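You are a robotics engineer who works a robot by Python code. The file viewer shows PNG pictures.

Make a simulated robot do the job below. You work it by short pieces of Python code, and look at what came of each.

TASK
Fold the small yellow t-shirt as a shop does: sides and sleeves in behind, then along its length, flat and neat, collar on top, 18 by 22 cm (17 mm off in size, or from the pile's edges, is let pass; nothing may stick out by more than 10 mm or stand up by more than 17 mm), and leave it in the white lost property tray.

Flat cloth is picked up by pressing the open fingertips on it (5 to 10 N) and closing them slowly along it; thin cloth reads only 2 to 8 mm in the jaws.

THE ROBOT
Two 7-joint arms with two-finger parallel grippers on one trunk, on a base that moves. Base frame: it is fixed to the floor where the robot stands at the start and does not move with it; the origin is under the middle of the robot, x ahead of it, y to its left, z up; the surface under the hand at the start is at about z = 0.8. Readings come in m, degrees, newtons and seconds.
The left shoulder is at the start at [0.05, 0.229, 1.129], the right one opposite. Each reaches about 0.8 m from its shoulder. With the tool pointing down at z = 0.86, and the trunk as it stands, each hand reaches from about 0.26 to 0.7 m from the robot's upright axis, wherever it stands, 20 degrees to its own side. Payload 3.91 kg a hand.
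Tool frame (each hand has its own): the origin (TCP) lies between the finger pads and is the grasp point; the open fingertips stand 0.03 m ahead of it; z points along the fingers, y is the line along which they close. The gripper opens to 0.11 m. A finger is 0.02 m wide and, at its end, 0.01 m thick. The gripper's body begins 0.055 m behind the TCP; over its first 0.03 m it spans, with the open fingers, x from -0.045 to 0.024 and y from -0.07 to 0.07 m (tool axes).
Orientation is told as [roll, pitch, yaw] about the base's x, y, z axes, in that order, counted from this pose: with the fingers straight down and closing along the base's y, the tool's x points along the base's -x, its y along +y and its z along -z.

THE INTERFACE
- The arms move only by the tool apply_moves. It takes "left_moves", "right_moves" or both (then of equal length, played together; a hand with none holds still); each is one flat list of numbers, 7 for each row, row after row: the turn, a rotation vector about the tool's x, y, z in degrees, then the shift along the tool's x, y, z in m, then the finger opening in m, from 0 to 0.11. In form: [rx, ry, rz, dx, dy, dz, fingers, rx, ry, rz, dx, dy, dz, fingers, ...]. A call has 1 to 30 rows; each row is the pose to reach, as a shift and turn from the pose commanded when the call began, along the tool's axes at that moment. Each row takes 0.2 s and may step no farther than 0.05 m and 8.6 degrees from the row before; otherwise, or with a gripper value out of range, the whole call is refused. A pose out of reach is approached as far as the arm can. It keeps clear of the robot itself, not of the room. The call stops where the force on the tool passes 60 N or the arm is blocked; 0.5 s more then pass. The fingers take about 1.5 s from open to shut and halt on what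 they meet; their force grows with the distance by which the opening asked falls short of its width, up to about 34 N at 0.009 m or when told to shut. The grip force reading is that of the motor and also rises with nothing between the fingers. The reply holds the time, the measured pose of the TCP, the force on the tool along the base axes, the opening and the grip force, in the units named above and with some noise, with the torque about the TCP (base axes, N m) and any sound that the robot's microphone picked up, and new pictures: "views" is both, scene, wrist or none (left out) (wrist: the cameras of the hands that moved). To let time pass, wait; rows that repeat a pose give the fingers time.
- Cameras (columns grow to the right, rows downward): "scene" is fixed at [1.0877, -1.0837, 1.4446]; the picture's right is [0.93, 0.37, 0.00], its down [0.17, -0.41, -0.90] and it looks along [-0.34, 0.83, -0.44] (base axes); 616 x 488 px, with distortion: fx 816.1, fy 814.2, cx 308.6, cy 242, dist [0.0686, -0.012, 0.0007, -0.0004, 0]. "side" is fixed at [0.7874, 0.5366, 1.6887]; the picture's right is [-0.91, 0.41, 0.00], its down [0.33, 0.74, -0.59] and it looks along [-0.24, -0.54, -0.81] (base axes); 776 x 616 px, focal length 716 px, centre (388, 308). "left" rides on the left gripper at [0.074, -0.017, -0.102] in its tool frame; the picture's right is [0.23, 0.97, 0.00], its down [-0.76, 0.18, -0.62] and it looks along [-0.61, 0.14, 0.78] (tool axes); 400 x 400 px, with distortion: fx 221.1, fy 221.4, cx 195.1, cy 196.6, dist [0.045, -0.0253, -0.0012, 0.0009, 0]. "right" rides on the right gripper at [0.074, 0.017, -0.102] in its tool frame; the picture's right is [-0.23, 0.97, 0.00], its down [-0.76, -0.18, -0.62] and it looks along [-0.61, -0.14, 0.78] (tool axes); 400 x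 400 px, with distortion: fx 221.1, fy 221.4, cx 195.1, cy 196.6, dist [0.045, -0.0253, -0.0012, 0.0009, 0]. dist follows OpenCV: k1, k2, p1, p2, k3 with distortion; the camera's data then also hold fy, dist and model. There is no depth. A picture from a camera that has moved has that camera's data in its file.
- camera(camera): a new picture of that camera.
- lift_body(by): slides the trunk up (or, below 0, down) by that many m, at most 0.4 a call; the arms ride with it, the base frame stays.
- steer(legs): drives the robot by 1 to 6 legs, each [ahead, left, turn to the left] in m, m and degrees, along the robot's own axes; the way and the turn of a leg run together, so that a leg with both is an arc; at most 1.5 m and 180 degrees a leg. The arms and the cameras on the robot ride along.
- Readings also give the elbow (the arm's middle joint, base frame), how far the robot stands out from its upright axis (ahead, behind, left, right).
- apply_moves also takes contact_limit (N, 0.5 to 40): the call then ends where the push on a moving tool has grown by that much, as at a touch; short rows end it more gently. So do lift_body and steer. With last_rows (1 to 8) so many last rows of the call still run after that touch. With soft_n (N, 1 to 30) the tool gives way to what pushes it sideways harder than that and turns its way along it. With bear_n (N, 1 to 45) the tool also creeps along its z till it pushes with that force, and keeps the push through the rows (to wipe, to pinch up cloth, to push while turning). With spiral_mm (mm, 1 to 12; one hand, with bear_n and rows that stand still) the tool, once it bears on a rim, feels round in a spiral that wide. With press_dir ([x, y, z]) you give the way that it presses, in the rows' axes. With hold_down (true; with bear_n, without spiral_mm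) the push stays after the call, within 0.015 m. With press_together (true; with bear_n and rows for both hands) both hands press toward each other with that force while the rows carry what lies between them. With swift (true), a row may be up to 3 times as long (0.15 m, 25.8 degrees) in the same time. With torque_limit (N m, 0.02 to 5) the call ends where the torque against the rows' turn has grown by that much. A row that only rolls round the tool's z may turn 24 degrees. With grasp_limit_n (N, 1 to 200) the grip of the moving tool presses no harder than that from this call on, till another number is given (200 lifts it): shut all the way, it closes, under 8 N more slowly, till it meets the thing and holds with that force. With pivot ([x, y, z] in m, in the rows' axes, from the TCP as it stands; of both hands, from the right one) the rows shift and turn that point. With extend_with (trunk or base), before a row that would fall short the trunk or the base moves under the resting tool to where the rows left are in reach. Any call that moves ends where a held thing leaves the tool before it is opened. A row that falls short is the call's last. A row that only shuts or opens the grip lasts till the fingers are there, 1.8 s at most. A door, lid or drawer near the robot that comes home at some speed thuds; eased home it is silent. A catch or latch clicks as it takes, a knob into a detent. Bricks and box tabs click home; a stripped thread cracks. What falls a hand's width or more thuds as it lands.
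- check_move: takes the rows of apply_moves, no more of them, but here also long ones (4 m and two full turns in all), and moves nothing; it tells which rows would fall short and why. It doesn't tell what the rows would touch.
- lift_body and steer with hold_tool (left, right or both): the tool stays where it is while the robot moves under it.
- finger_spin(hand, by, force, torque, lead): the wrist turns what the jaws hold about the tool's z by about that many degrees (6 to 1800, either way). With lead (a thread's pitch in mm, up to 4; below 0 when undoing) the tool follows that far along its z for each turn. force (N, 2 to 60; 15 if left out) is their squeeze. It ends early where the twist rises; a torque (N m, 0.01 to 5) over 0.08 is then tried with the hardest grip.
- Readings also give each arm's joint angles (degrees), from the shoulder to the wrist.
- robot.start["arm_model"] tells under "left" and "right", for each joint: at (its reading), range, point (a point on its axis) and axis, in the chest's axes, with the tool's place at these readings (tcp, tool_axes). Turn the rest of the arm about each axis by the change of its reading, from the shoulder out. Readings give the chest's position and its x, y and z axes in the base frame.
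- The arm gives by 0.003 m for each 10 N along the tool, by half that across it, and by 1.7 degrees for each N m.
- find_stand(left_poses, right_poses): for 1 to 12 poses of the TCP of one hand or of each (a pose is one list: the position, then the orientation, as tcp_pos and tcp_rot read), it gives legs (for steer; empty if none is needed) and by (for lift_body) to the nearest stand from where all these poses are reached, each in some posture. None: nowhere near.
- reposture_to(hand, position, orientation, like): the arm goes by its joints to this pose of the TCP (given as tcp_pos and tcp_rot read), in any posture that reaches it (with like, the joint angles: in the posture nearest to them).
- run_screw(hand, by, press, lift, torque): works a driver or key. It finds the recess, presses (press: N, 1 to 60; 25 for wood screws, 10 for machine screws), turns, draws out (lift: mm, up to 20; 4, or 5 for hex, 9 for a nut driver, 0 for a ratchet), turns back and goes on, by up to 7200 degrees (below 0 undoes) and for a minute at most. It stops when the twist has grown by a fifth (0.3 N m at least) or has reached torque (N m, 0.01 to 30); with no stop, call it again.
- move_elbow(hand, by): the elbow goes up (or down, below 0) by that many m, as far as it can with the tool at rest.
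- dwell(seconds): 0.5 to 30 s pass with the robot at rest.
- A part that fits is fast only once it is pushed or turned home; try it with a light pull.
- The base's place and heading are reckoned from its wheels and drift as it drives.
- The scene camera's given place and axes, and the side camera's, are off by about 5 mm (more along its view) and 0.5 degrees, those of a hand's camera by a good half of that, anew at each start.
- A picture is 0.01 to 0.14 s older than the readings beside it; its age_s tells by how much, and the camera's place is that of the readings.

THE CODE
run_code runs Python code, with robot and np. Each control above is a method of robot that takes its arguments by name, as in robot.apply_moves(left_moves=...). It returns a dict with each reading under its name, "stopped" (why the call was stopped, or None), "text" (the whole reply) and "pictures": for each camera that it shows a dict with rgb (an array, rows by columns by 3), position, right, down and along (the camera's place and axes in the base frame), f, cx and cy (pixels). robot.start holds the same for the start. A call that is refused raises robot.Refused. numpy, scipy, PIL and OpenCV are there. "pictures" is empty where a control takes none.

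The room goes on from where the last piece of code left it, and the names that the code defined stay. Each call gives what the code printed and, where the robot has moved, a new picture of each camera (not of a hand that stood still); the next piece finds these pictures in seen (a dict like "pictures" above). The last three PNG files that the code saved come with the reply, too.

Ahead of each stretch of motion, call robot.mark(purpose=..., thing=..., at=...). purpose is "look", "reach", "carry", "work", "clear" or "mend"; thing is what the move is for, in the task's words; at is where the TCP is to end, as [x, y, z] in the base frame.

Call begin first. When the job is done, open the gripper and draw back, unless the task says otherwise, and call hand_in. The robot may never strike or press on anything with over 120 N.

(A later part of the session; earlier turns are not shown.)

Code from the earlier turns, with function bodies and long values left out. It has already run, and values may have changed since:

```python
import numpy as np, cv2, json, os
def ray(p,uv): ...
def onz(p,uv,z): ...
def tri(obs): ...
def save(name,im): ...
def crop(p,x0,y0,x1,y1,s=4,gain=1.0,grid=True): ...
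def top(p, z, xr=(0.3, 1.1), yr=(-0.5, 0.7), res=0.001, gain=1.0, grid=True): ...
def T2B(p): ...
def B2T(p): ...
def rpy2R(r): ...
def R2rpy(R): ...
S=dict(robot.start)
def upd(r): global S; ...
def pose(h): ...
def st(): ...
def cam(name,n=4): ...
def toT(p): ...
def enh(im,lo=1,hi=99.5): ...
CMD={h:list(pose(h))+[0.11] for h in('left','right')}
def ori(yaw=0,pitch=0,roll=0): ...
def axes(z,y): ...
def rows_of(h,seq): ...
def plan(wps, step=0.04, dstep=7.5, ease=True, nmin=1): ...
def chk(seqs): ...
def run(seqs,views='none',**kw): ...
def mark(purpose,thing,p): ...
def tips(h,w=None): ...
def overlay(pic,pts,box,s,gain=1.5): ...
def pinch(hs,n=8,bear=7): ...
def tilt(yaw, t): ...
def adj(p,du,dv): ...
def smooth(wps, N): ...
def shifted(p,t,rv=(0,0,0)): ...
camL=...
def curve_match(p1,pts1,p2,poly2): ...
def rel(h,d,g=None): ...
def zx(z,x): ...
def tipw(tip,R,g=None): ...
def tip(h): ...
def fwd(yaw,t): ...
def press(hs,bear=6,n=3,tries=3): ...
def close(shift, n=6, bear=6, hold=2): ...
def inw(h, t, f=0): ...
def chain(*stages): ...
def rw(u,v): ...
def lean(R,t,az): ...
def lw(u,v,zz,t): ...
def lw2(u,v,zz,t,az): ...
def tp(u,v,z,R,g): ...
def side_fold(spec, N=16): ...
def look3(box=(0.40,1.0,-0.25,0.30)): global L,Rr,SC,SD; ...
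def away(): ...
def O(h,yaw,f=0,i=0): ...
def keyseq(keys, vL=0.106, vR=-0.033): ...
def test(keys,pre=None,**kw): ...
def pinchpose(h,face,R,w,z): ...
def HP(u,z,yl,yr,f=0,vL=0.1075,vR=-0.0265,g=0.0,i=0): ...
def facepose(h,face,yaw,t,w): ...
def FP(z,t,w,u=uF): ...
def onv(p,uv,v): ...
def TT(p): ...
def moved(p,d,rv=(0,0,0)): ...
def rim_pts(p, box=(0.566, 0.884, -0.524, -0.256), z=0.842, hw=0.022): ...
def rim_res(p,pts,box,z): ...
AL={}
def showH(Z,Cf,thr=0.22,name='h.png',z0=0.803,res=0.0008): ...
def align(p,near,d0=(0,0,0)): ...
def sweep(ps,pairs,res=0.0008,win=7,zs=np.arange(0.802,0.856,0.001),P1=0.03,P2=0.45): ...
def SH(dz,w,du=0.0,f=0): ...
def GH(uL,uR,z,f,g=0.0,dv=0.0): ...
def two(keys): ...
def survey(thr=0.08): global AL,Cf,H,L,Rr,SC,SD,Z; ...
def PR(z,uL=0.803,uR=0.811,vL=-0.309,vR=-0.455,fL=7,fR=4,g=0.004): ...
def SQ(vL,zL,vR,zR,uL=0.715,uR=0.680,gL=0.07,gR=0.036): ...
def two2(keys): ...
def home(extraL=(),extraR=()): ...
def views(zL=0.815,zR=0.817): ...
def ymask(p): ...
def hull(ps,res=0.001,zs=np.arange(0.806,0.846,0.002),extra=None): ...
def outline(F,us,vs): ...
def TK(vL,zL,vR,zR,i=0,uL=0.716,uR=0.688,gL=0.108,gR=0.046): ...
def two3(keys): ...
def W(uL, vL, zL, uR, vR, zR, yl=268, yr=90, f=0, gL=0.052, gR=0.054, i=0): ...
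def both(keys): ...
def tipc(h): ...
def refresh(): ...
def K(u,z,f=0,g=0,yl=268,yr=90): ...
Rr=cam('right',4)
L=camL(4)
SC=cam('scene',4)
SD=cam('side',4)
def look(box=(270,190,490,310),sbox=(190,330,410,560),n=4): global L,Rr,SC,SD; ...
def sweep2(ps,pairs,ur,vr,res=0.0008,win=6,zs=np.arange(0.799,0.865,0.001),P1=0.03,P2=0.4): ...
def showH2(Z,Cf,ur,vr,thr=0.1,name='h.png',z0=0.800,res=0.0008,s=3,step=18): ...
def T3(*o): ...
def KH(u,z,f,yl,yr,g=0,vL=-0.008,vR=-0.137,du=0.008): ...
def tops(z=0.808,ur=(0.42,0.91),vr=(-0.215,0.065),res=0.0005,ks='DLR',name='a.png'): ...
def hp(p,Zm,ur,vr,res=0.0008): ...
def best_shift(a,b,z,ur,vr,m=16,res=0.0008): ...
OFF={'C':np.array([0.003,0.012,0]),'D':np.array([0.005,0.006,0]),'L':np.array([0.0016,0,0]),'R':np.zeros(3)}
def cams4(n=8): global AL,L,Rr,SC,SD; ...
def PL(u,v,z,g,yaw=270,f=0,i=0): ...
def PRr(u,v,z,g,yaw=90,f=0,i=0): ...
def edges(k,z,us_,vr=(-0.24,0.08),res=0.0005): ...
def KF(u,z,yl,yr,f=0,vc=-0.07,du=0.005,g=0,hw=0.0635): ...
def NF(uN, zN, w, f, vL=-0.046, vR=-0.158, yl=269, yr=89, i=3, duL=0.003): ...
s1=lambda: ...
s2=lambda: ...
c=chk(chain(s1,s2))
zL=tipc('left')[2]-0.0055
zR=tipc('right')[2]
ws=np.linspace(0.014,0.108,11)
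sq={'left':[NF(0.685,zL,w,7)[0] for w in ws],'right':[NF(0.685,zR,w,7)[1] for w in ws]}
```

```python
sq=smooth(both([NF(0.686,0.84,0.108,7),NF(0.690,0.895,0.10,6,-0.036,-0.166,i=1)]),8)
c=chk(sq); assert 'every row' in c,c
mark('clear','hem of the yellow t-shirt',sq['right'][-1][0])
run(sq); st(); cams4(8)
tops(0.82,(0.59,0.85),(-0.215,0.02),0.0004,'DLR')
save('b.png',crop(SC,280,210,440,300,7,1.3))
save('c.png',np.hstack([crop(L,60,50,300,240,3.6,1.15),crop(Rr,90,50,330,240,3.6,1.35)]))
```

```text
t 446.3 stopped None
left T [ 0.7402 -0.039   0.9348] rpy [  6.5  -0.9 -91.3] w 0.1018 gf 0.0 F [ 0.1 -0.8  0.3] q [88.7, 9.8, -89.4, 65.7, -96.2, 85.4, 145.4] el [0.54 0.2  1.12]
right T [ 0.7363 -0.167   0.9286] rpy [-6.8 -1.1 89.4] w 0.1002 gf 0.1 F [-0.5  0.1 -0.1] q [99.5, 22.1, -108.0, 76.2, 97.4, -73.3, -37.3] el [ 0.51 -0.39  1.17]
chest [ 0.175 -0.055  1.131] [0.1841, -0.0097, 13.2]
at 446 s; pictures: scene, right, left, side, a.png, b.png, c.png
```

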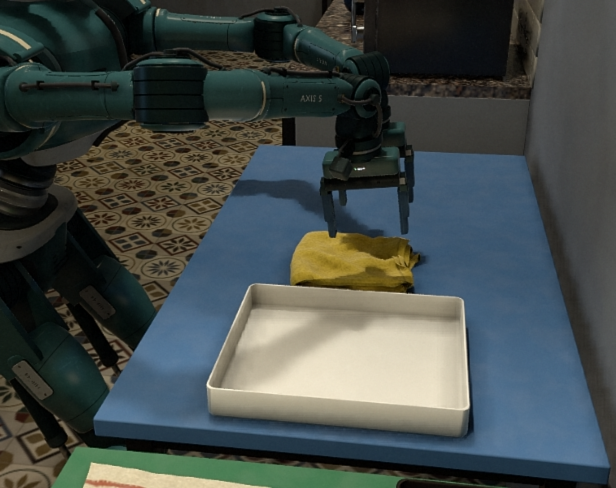

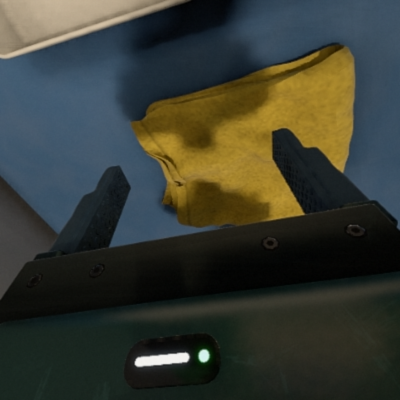

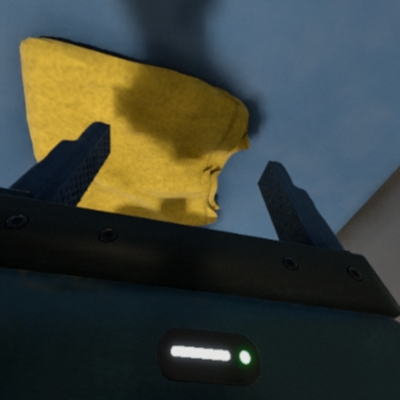

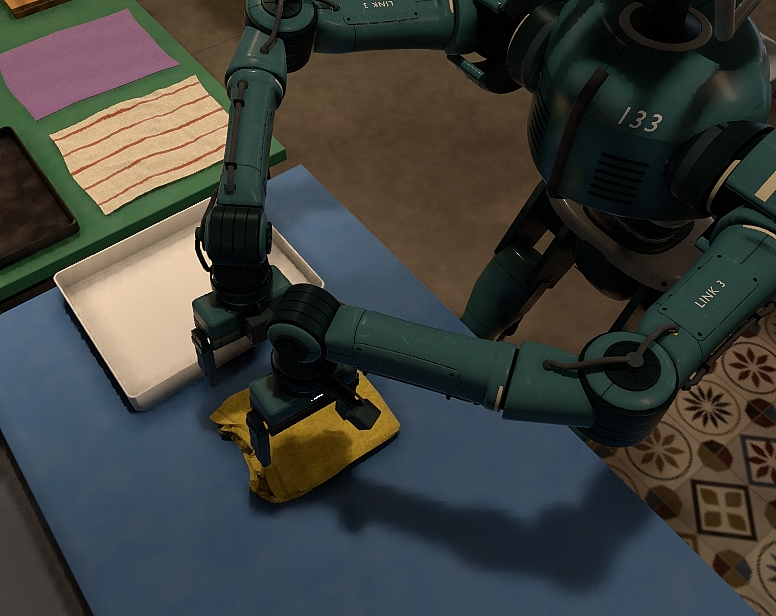

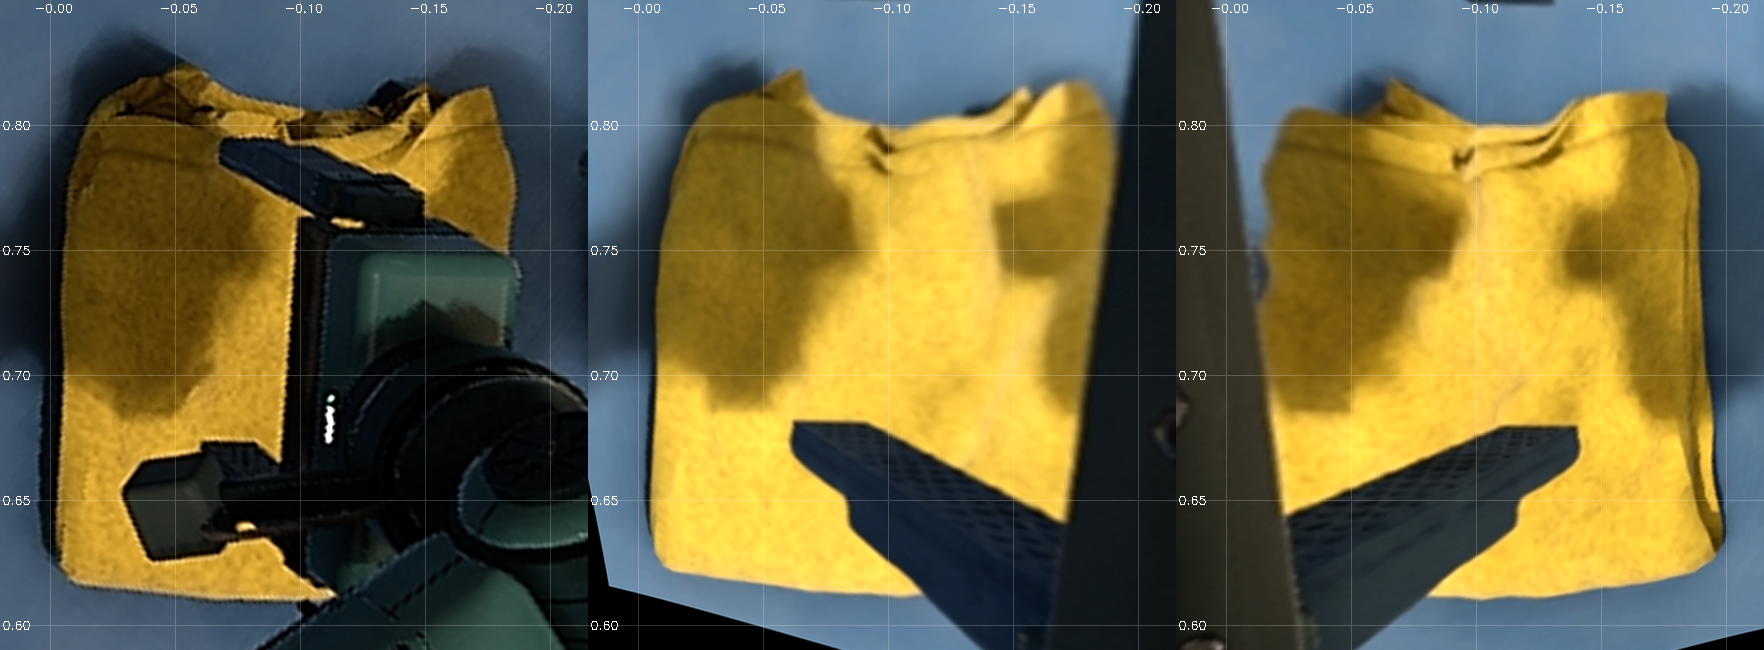

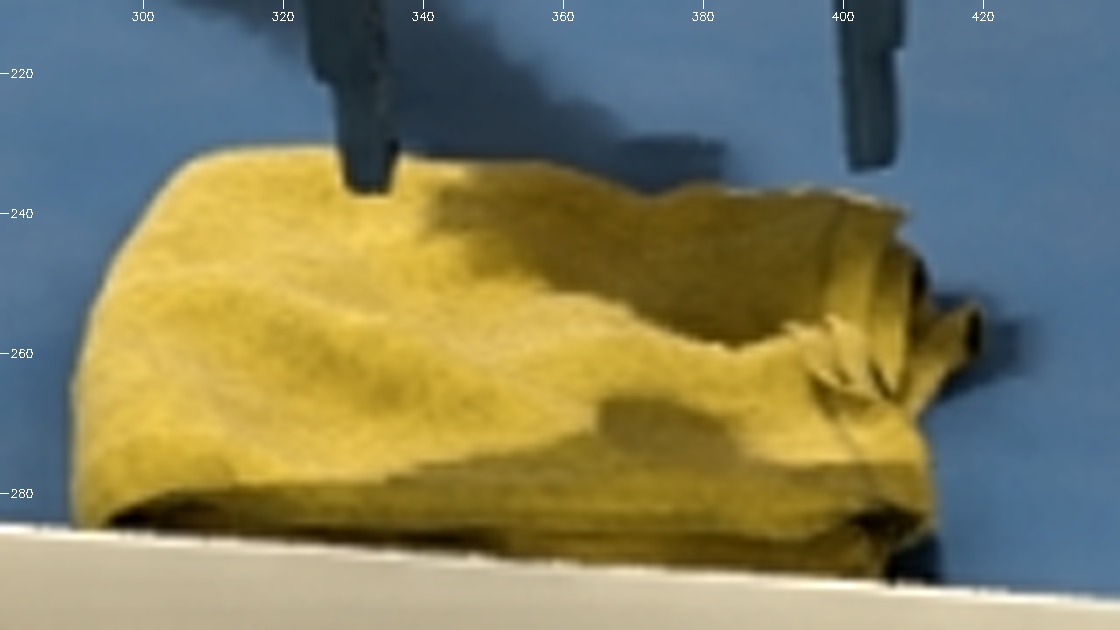

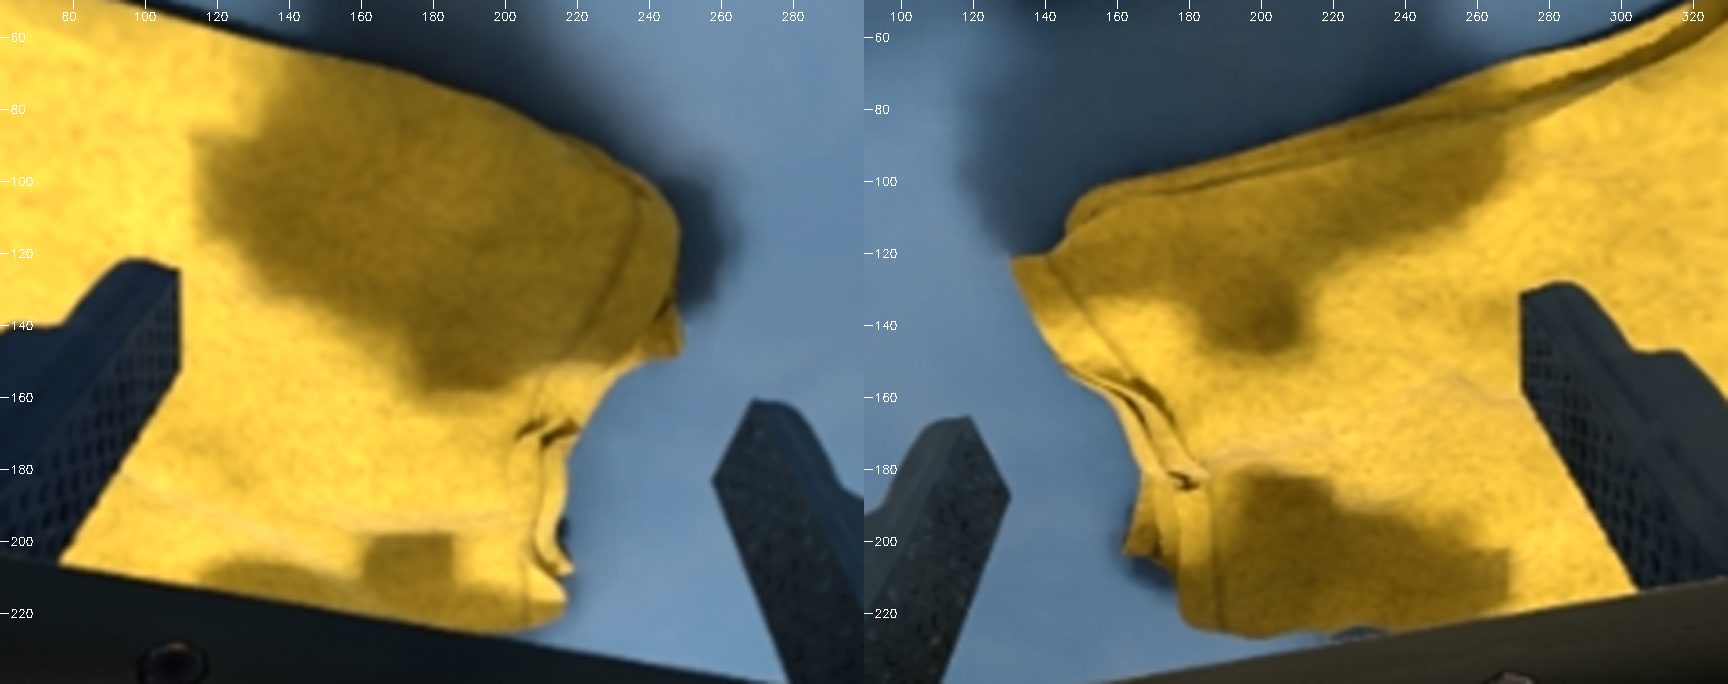

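```python
print(OFF)
AL0=dict(AL)
mark('reach','open end of the folded yellow t-shirt',CMD['right'][0]+[0.025,-0.04,0])
r=upd(robot.steer(legs=[[0.025,-0.04,0]])); print(r['stopped']); refresh(); st(); cams4(8)
tops(0.82,(0.59,0.85),(-0.215,0.02),0.0004,'DLR')
for uu in (0.79,0.795,0.80):
    print(uu,chk({'left':[PL(uu,-0.032,0.803,0.058,268,-7)],'right':[PRr(uu,-0.167,0.803,0.058,88,-7)]})[:300])
```

```text
{'C': array([0.003, 0.012, 0.   ]), 'D': array([0.005, 0.006, 0.   ]), 'L': array([0.0016, 0.    , 0.    ]), 'R': array([0., 0., 0.])}
None
t 447.5 stopped None
left T [ 0.7642 -0.0796  0.9343] rpy [  6.5  -0.9 -91.3] w 0.1018 gf 0.1 F [-0.  -0.6 -0.2] q [88.7, 9.8, -89.4, 65.8, -96.2, 85.4, 145.5] el [0.56 0.16 1.12]
right T [ 0.7609 -0.2077  0.9282] rpy [-6.7 -1.1 89.4] w 0.1002 gf 0.0 F [-0.6  0.  -0.3] q [99.4, 22.2, -108.0, 76.2, 97.4, -73.3, -37.3] el [ 0.54 -0.43  1.17]
chest [ 0.199 -0.096  1.132] [0.2164, -0.042, 13.1]
0.79 every row is in reach
0.795 every row is in reach
0.8 every row is in reach
at 448 s; pictures: scene, right, left, side, a.png
```

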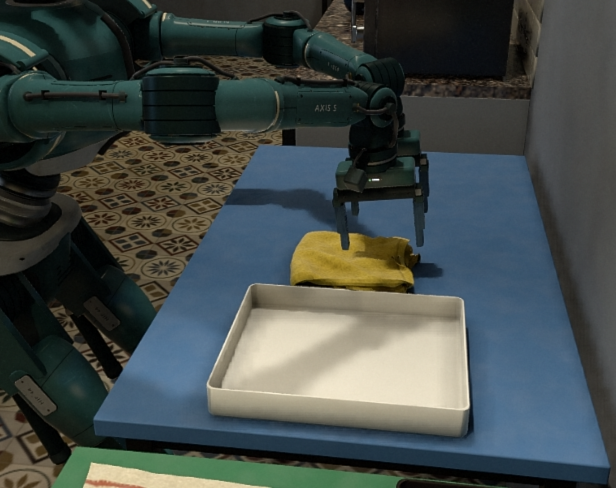

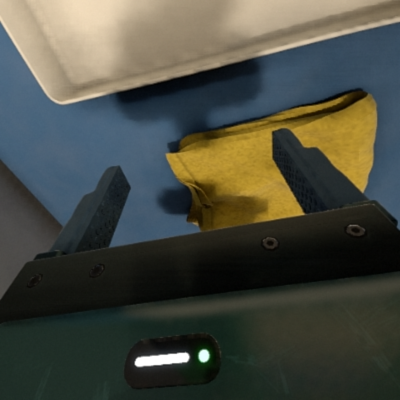

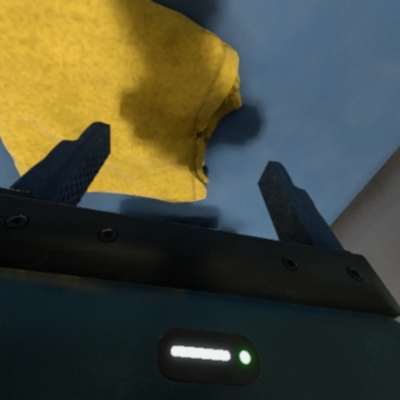

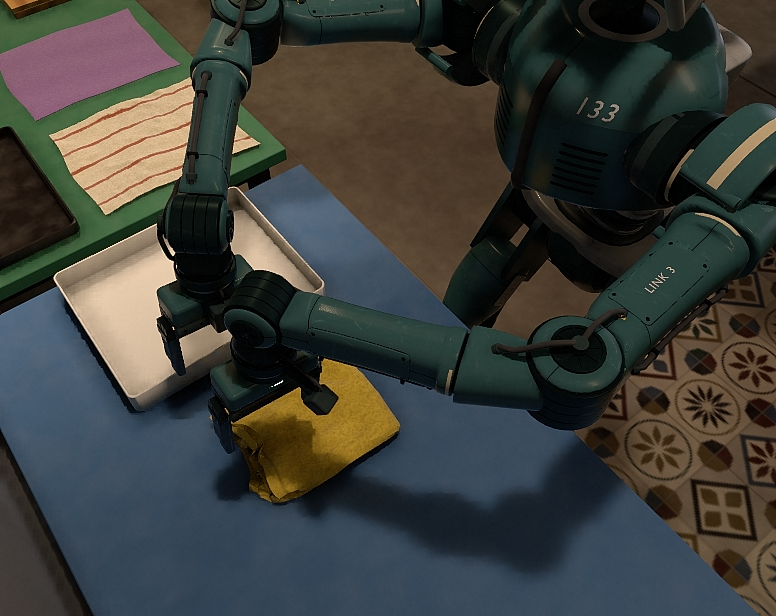

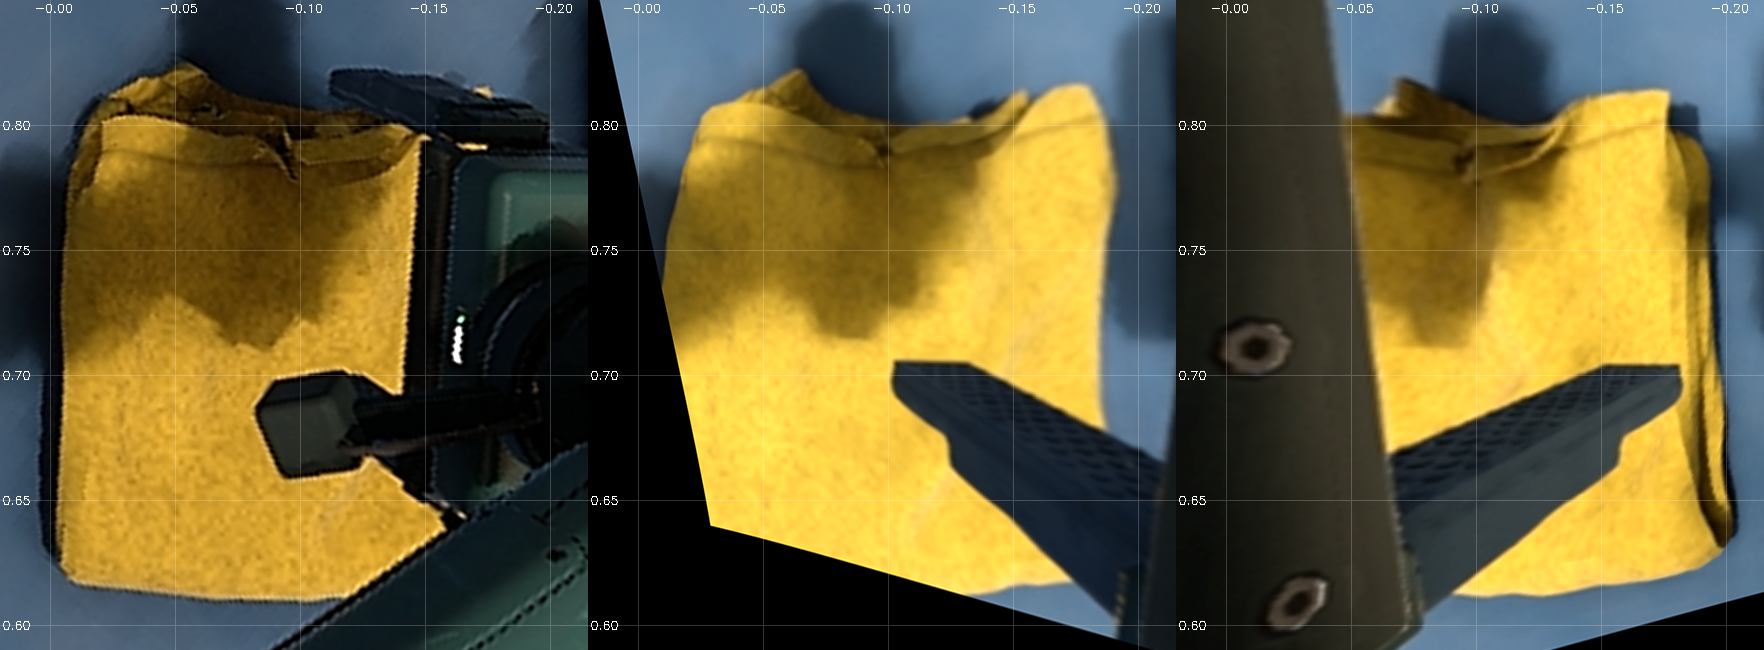

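```python
def TP(zN,t,w,uN=0.764): return NF(uN,zN,w,-t,-0.033,-0.166,270,89,0,0.0)
w0=0.059
sq=smooth(both([NF(0.752,0.875,0.075,0,-0.045,-0.178,270,89,0,0),TP(0.845,5,w0+0.002),TP(0.813,6,w0)]),12)
full={h:sq[h]+[TP(0.807,6+4*min(1,k/3),w0*(1-k/6))[j] for k in range(0,7)] for j,h in enumerate(('left','right'))}
c=chk(full); print(c); assert 'every row' in c,c
mark('reach','open end of the folded yellow t-shirt',sq['right'][-1][0])
run(sq); press(['left','right'],6,3); st(); cams4(6)
print(tips('left').round(4)); print(tips('right').round(4))
save('b.png',crop(SC,330,220,450,300,9,1.3))
save('c.png',np.hstack([crop(L,90,70,290,240,4.2,1.4),crop(Rr,100,70,300,240,4.2,1.6)]))
```

```text
every row is in reach
press {'left': (np.float64(0.839), array([ 1.1, -0.7,  4.9])), 'right': (np.float64(0.8331), array([ 0.1, -0. ,  5.1]))}
t 452.1 stopped None
left T [ 0.7953 -0.0367  0.839 ] rpy [ -5.8  -0.2 -90.2] w 0.0605 gf 0.1 F [ 1.1 -0.7  4.9] q [79.7, 0.0, -90.4, 32.2, -91.9, 85.9, 122.7] el [0.56 0.11 1.08]
right T [ 0.7956 -0.1662  0.8331] rpy [ 6.1  0.1 88.9] w 0.0577 gf 0.1 F [ 0.1 -0.   5.1] q [82.6, -2.4, -104.5, 28.4, 102.2, -82.2, -59.4] el [ 0.55 -0.3   1.09]
chest [ 0.199 -0.096  1.132] [0.2165, -0.0422, 13.1]
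[[ 0.7621 -0.0466  0.8122]
 [ 0.7622 -0.0266  0.8122]
 [ 0.7522 -0.0466  0.8133]
 [ 0.7523 -0.0266  0.8132]
 [ 0.8223 -0.0469  0.8061]
 [ 0.8224 -0.0269  0.8061]
 [ 0.8323 -0.0469  0.8051]
 [ 0.8324 -0.0269  0.8051]]
[[ 0.8213 -0.1567  0.8002]
 [ 0.8209 -0.1767  0.8002]
 [ 0.8313 -0.1569  0.7991]
 [ 0.8309 -0.1769  0.7992]
 [ 0.7639 -0.1556  0.8063]
 [ 0.7636 -0.1756  0.8064]
 [ 0.754  -0.1554  0.8074]
 [ 0.7536 -0.1754  0.8074]]
at 452 s; pictures: scene, right, left, side, b.png, c.png
```

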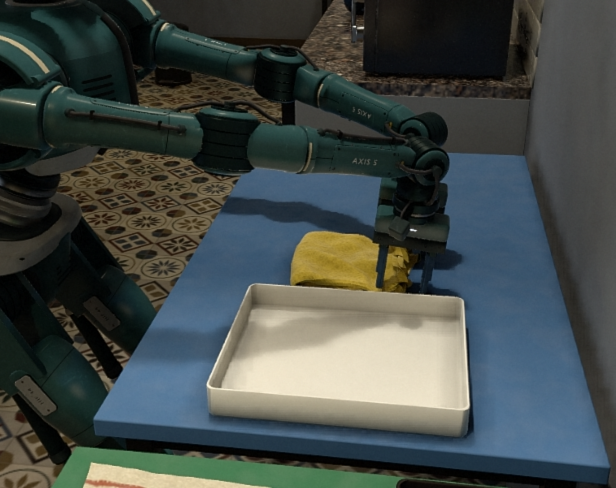

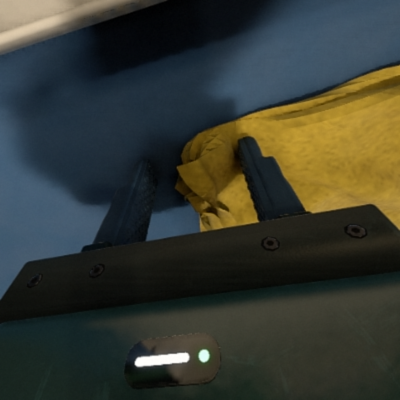

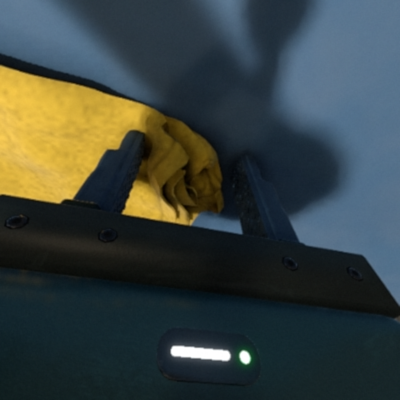

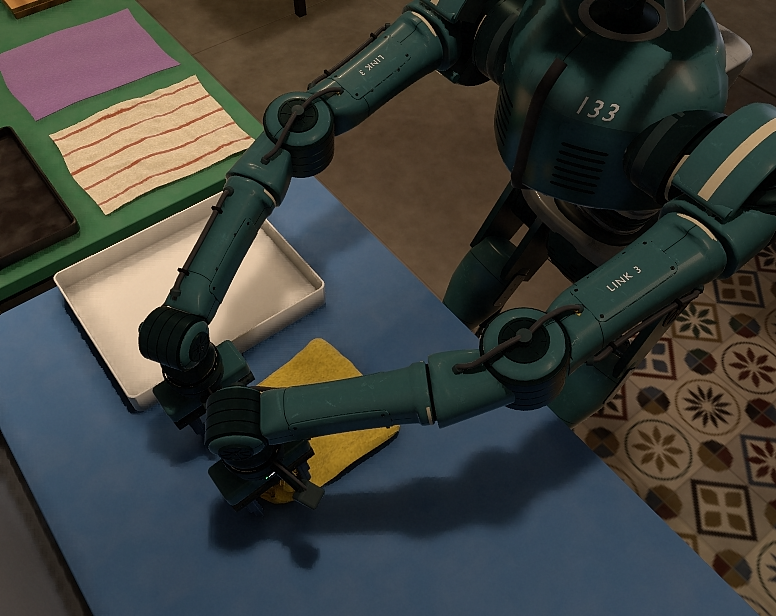

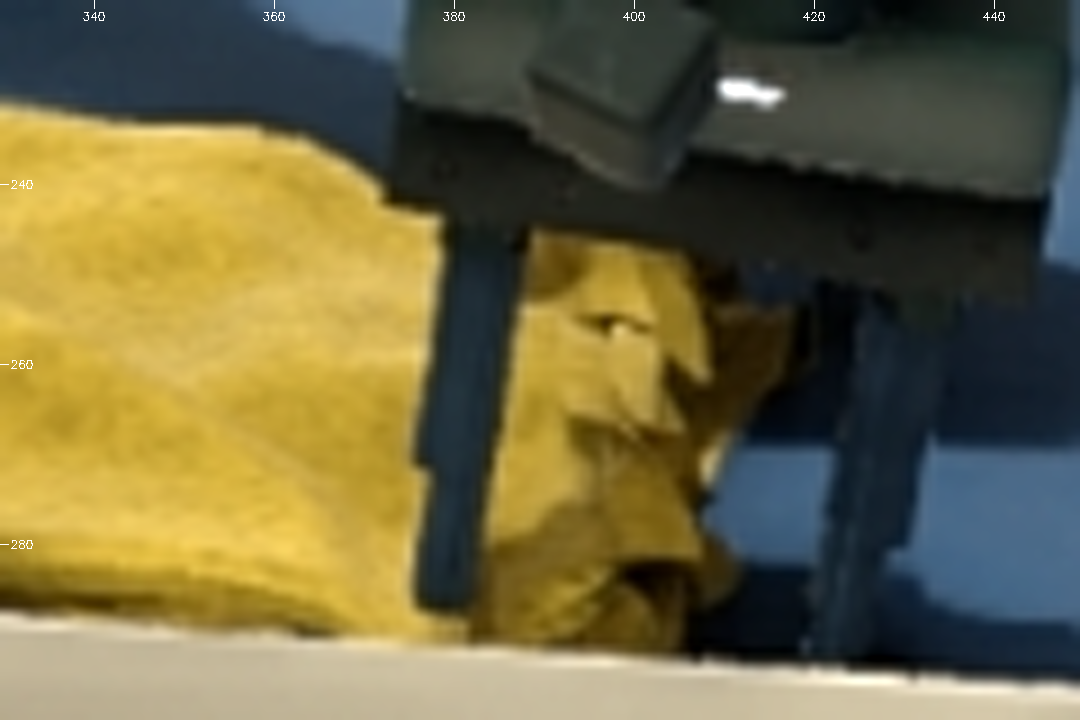

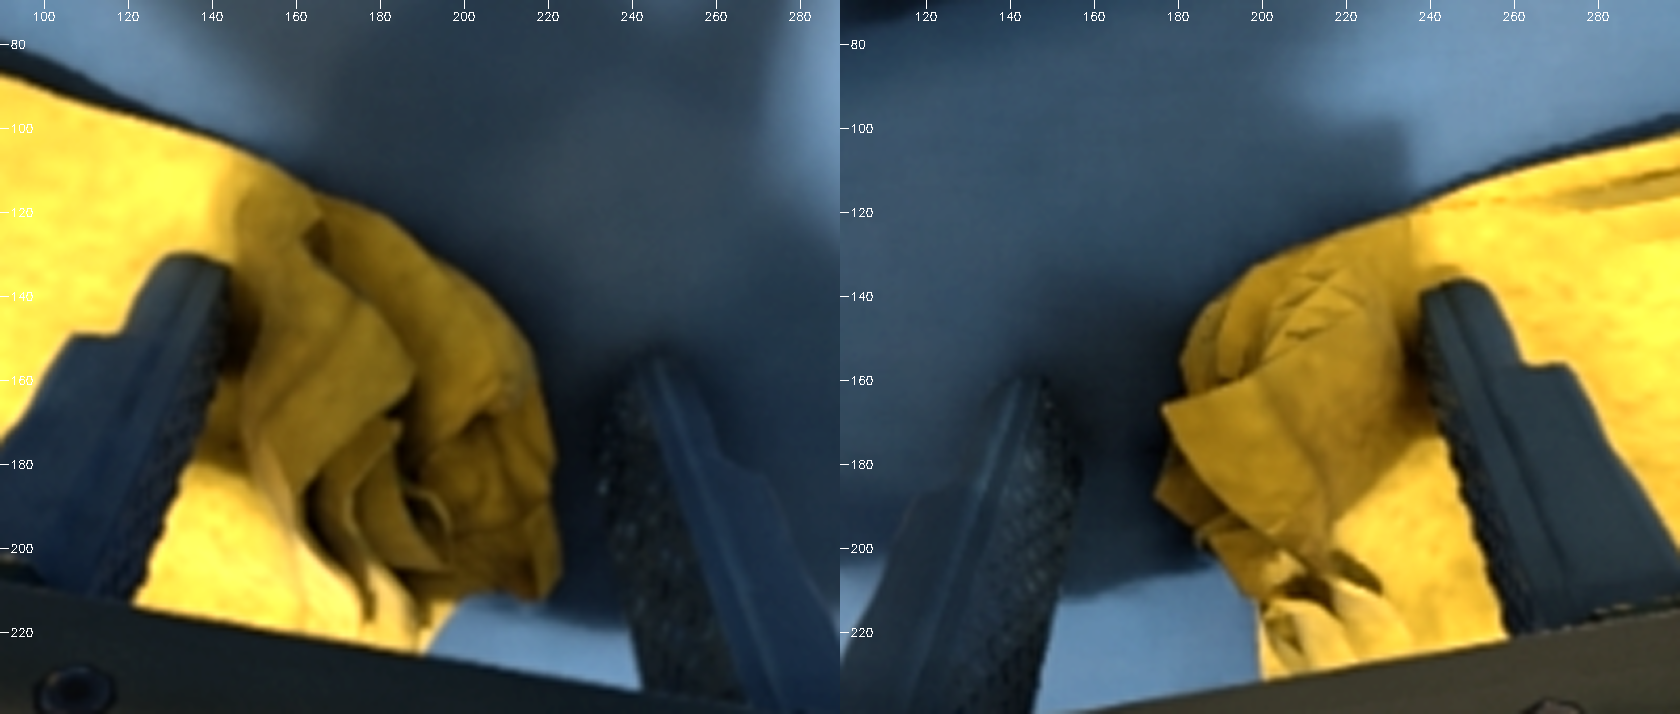

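```python
for h in ('left','right'): print(h,B2T(S[h+'_torque']).round(3) if h+'_torque' in S else [k for k in S if h in k])
zL=tips('left')[0:2,2].mean()-0.0055; zR=tips('right')[4:6,2].mean()
rows={'left':[],'right':[]}
for k in list(range(1,8))+[7]:
    w=w0*(1-k/7); t=min(10.5,np.degrees(np.arcsin(min(1,0.0068/(w+0.01)))))
    rows['left'].append(TP(zL,t,max(w,0.005))[0][:2]+(w,)); rows['right'].append(TP(zR,t,max(w,0.005))[1][:2]+(w,))
mark('reach','open end of the folded yellow t-shirt',rows['right'][-1][0])
run(rows,bear_n=6); st()
for h in CMD: CMD[h][2]=0.0
R1=cam('right',4); L1=camL(4)
mark('carry','folded yellow t-shirt',CMD['right'][0]+[-0.012,0,0.05])
up={h:[(CMD[h][0]+[-0.002,0,0.02],CMD[h][1],0.0),(CMD[h][0]+[-0.013,0,0.05],O(h,270 if h=='left' else 89,-5),0.0)] for h in ('left','right')}
run(smooth(up,6)); st(); cams4(6)
save('a.png',np.hstack([crop(L1,90,70,290,240,4,1.4),crop(R1,100,70,300,240,4,1.7)]))
save('b.png',np.hstack([crop(L,90,70,290,240,4,1.4),crop(Rr,100,70,300,240,4,1.7)]))
save('c.png',crop(SC,280,190,440,300,7,1.3))
```

```text
left [0.021 0.129 0.01 ]
right [-0.025  0.109  0.02 ]
t 454.1 stopped None
left T [ 0.7721 -0.0374  0.8416] rpy [-10.6   0.3 -90.1] w 0.0078 gf 24.0 F [ 1.2 -1.3  4.3] q [79.5, 2.1, -89.9, 37.3, -90.1, 90.2, 125.8] el [0.56 0.12 1.07]
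right T [ 0.7725 -0.1653  0.8356] rpy [10.4 -0.2 89. ] w 0.007 gf 25.5 F [0.9 0.9 5.7] q [83.1, 1.3, -103.3, 36.4, 103.0, -84.9, -55.5] el [ 0.55 -0.32  1.09]
chest [ 0.199 -0.095  1.132] [0.2165, -0.0422, 13.1]
t 457.7 stopped None
left T [ 0.7595 -0.0368  0.8898] rpy [ -5.1   0.  -89.9] w 0.0074 gf 23.1 F [-0.4 -0.8 -0.5] q [83.8, 11.0, -89.1, 57.5, -91.2, 90.0, 137.2] el [0.56 0.17 1.1 ]
right T [ 0.7583 -0.1657  0.8822] rpy [ 4.9  0.2 89.1] w 0.0066 gf 24.8 F [-0.8  0.3 -0.6] q [89.4, 10.2, -102.1, 57.3, 99.7, -83.0, -43.6] el [ 0.56 -0.36  1.12]
chest [ 0.199 -0.096  1.132] [0.2165, -0.0422, 13.1]
at 463 s; pictures: scene, right, left, side, a.png, b.png, c.png
```

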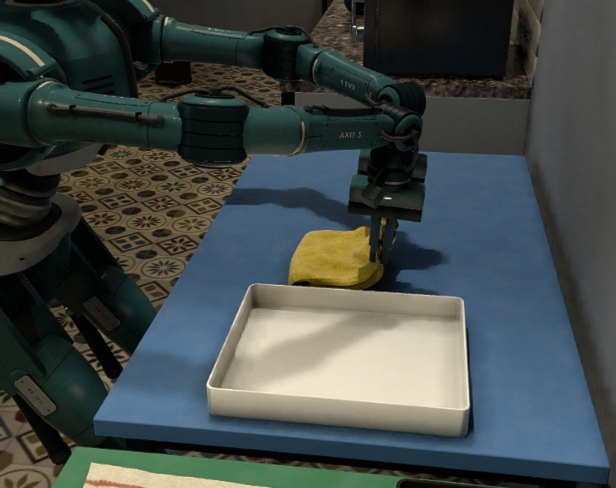

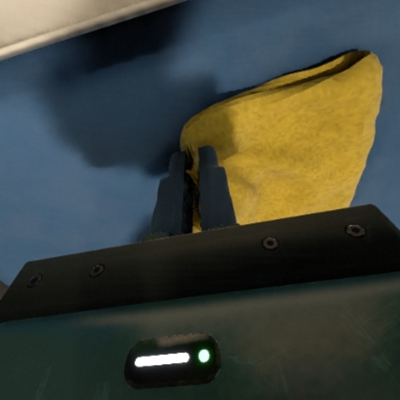

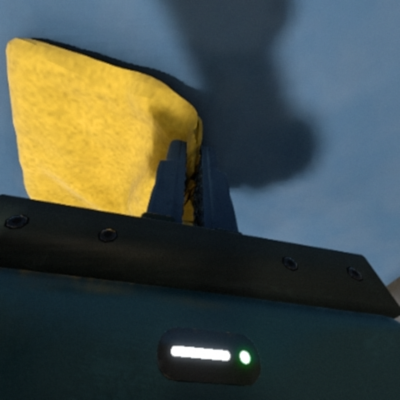

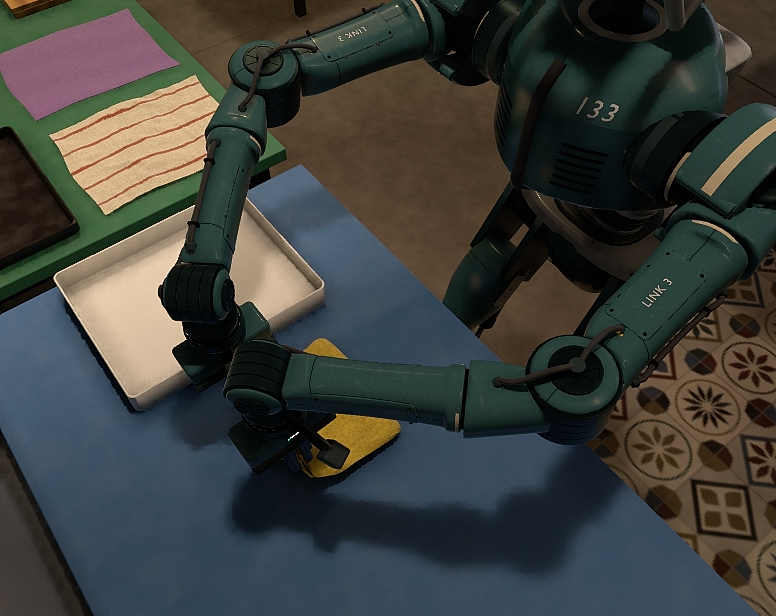

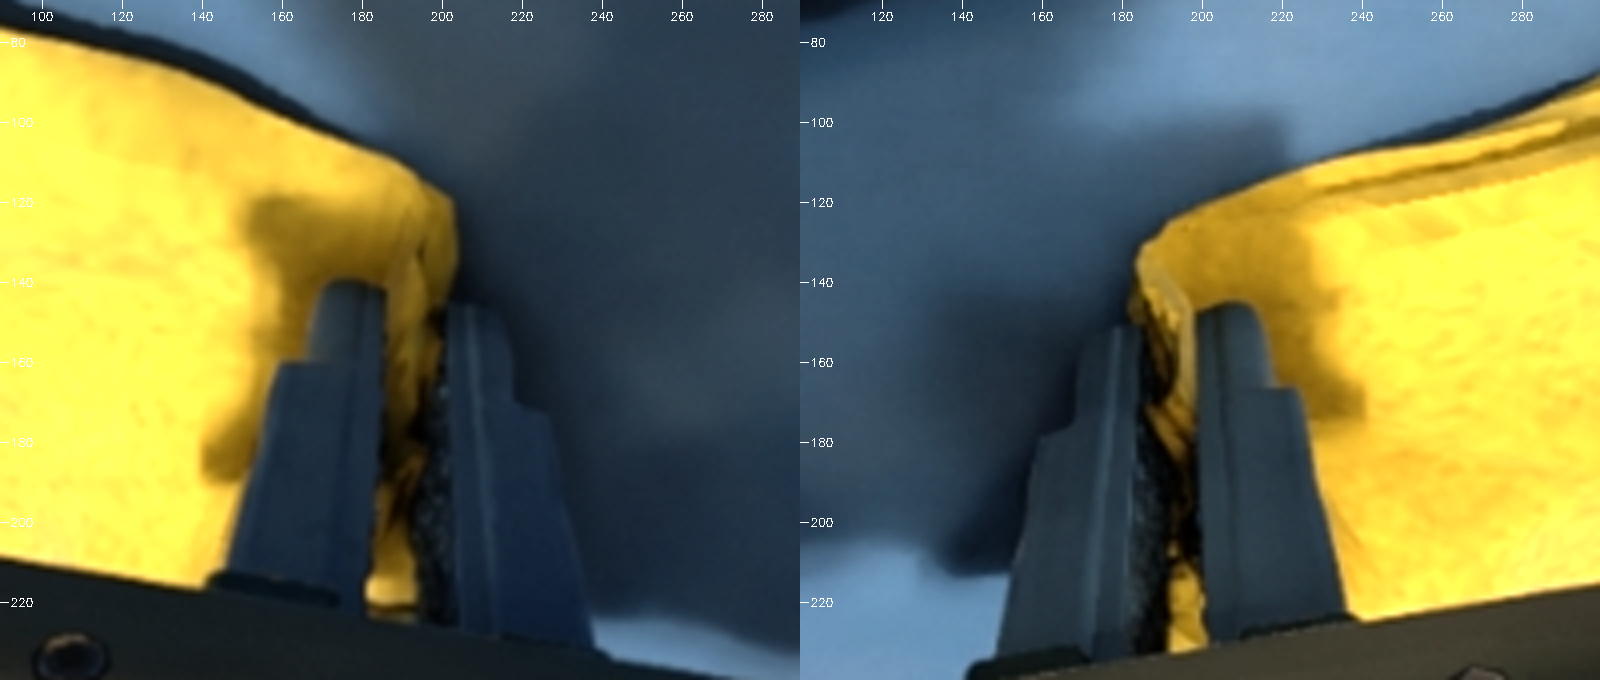

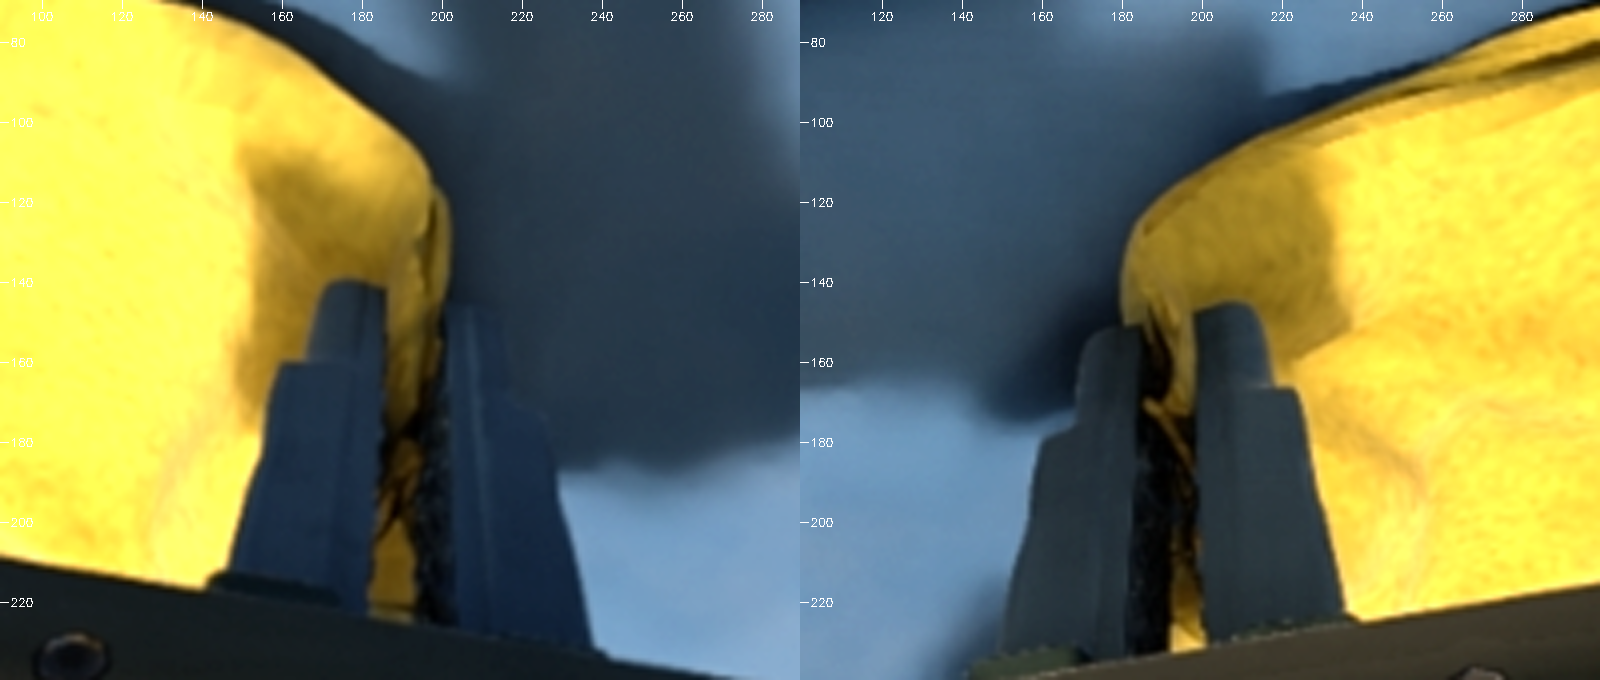

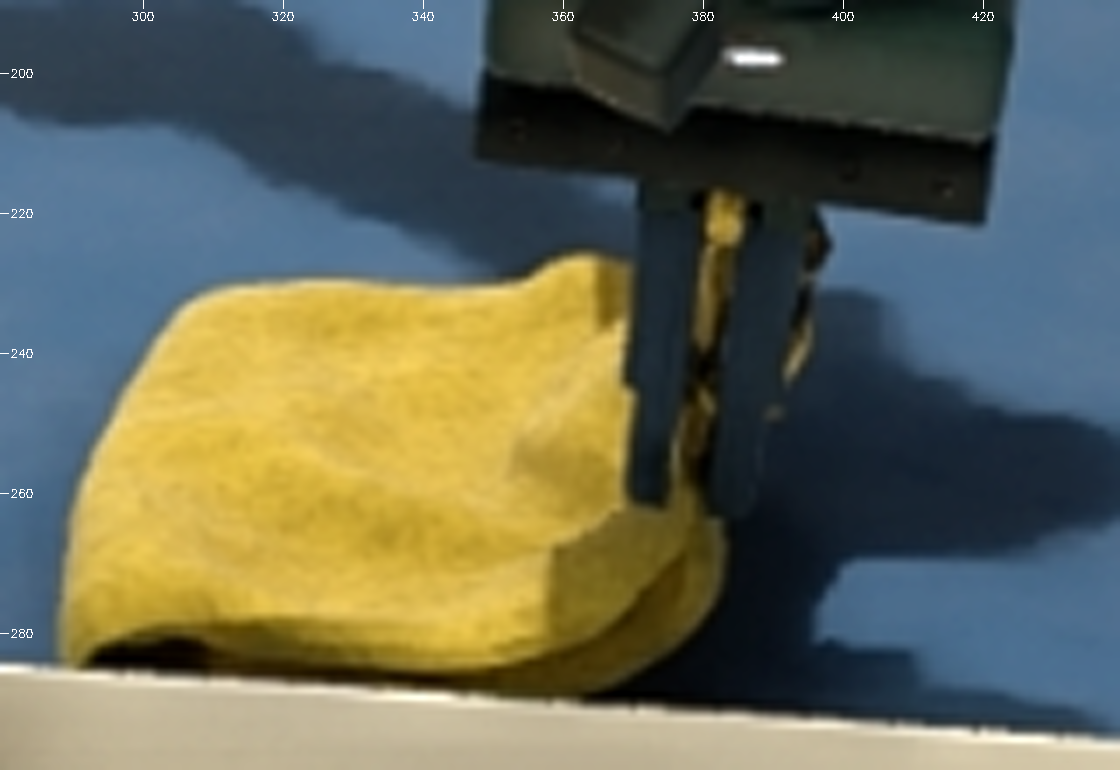

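```python
def HK(u,z,f,g=0.0,vc=-0.0995,yl=270,yr=89,du=0.0,hw=0.0665): return KF(u,z,yl,yr,f,vc,du,g,hw)
sq=smooth(both([HK(0.736,0.905,-1),HK(0.714,0.97,3),HK(0.712,1.02,8),HK(0.735,1.05,13)]),14)
c=chk(sq); print(c); assert 'every row' in c,c
mark('carry','folded yellow t-shirt',sq['right'][-1][0])
run(sq); st(); cams4(6)
save('a.png',crop(SC,290,60,450,290,5,1.3))
save('b.png',np.hstack([crop(L,60,30,330,250,3.2,1.3),crop(Rr,60,30,330,250,3.2,1.5)]))
save('c.png',crop(SD,190,280,400,500,4.5,1.4))
```

```text
every row is in reach
t 466.3 stopped None
left T [ 0.729  -0.0357  1.0828] rpy [ 12.8  -0.1 -89.5] w 0.0074 gf 22.8 F [-0.1 -0.9 -0.3] q [101.8, 20.1, -81.9, 82.1, -92.1, 97.7, 152.8] el [0.54 0.22 1.2 ]
right T [ 0.7279 -0.1648  1.0768] rpy [-13.    0.1  89.1] w 0.0066 gf 23.7 F [-0.8  0.3 -0.4] q [111.7, 20.2, -97.4, 82.6, 98.6, -87.0, -28.0] el [ 0.52 -0.42  1.24]
chest [ 0.199 -0.096  1.132] [0.2165, -0.0422, 13.1]
at 468 s; pictures: scene, right, left, side, a.png, b.png, c.png
```

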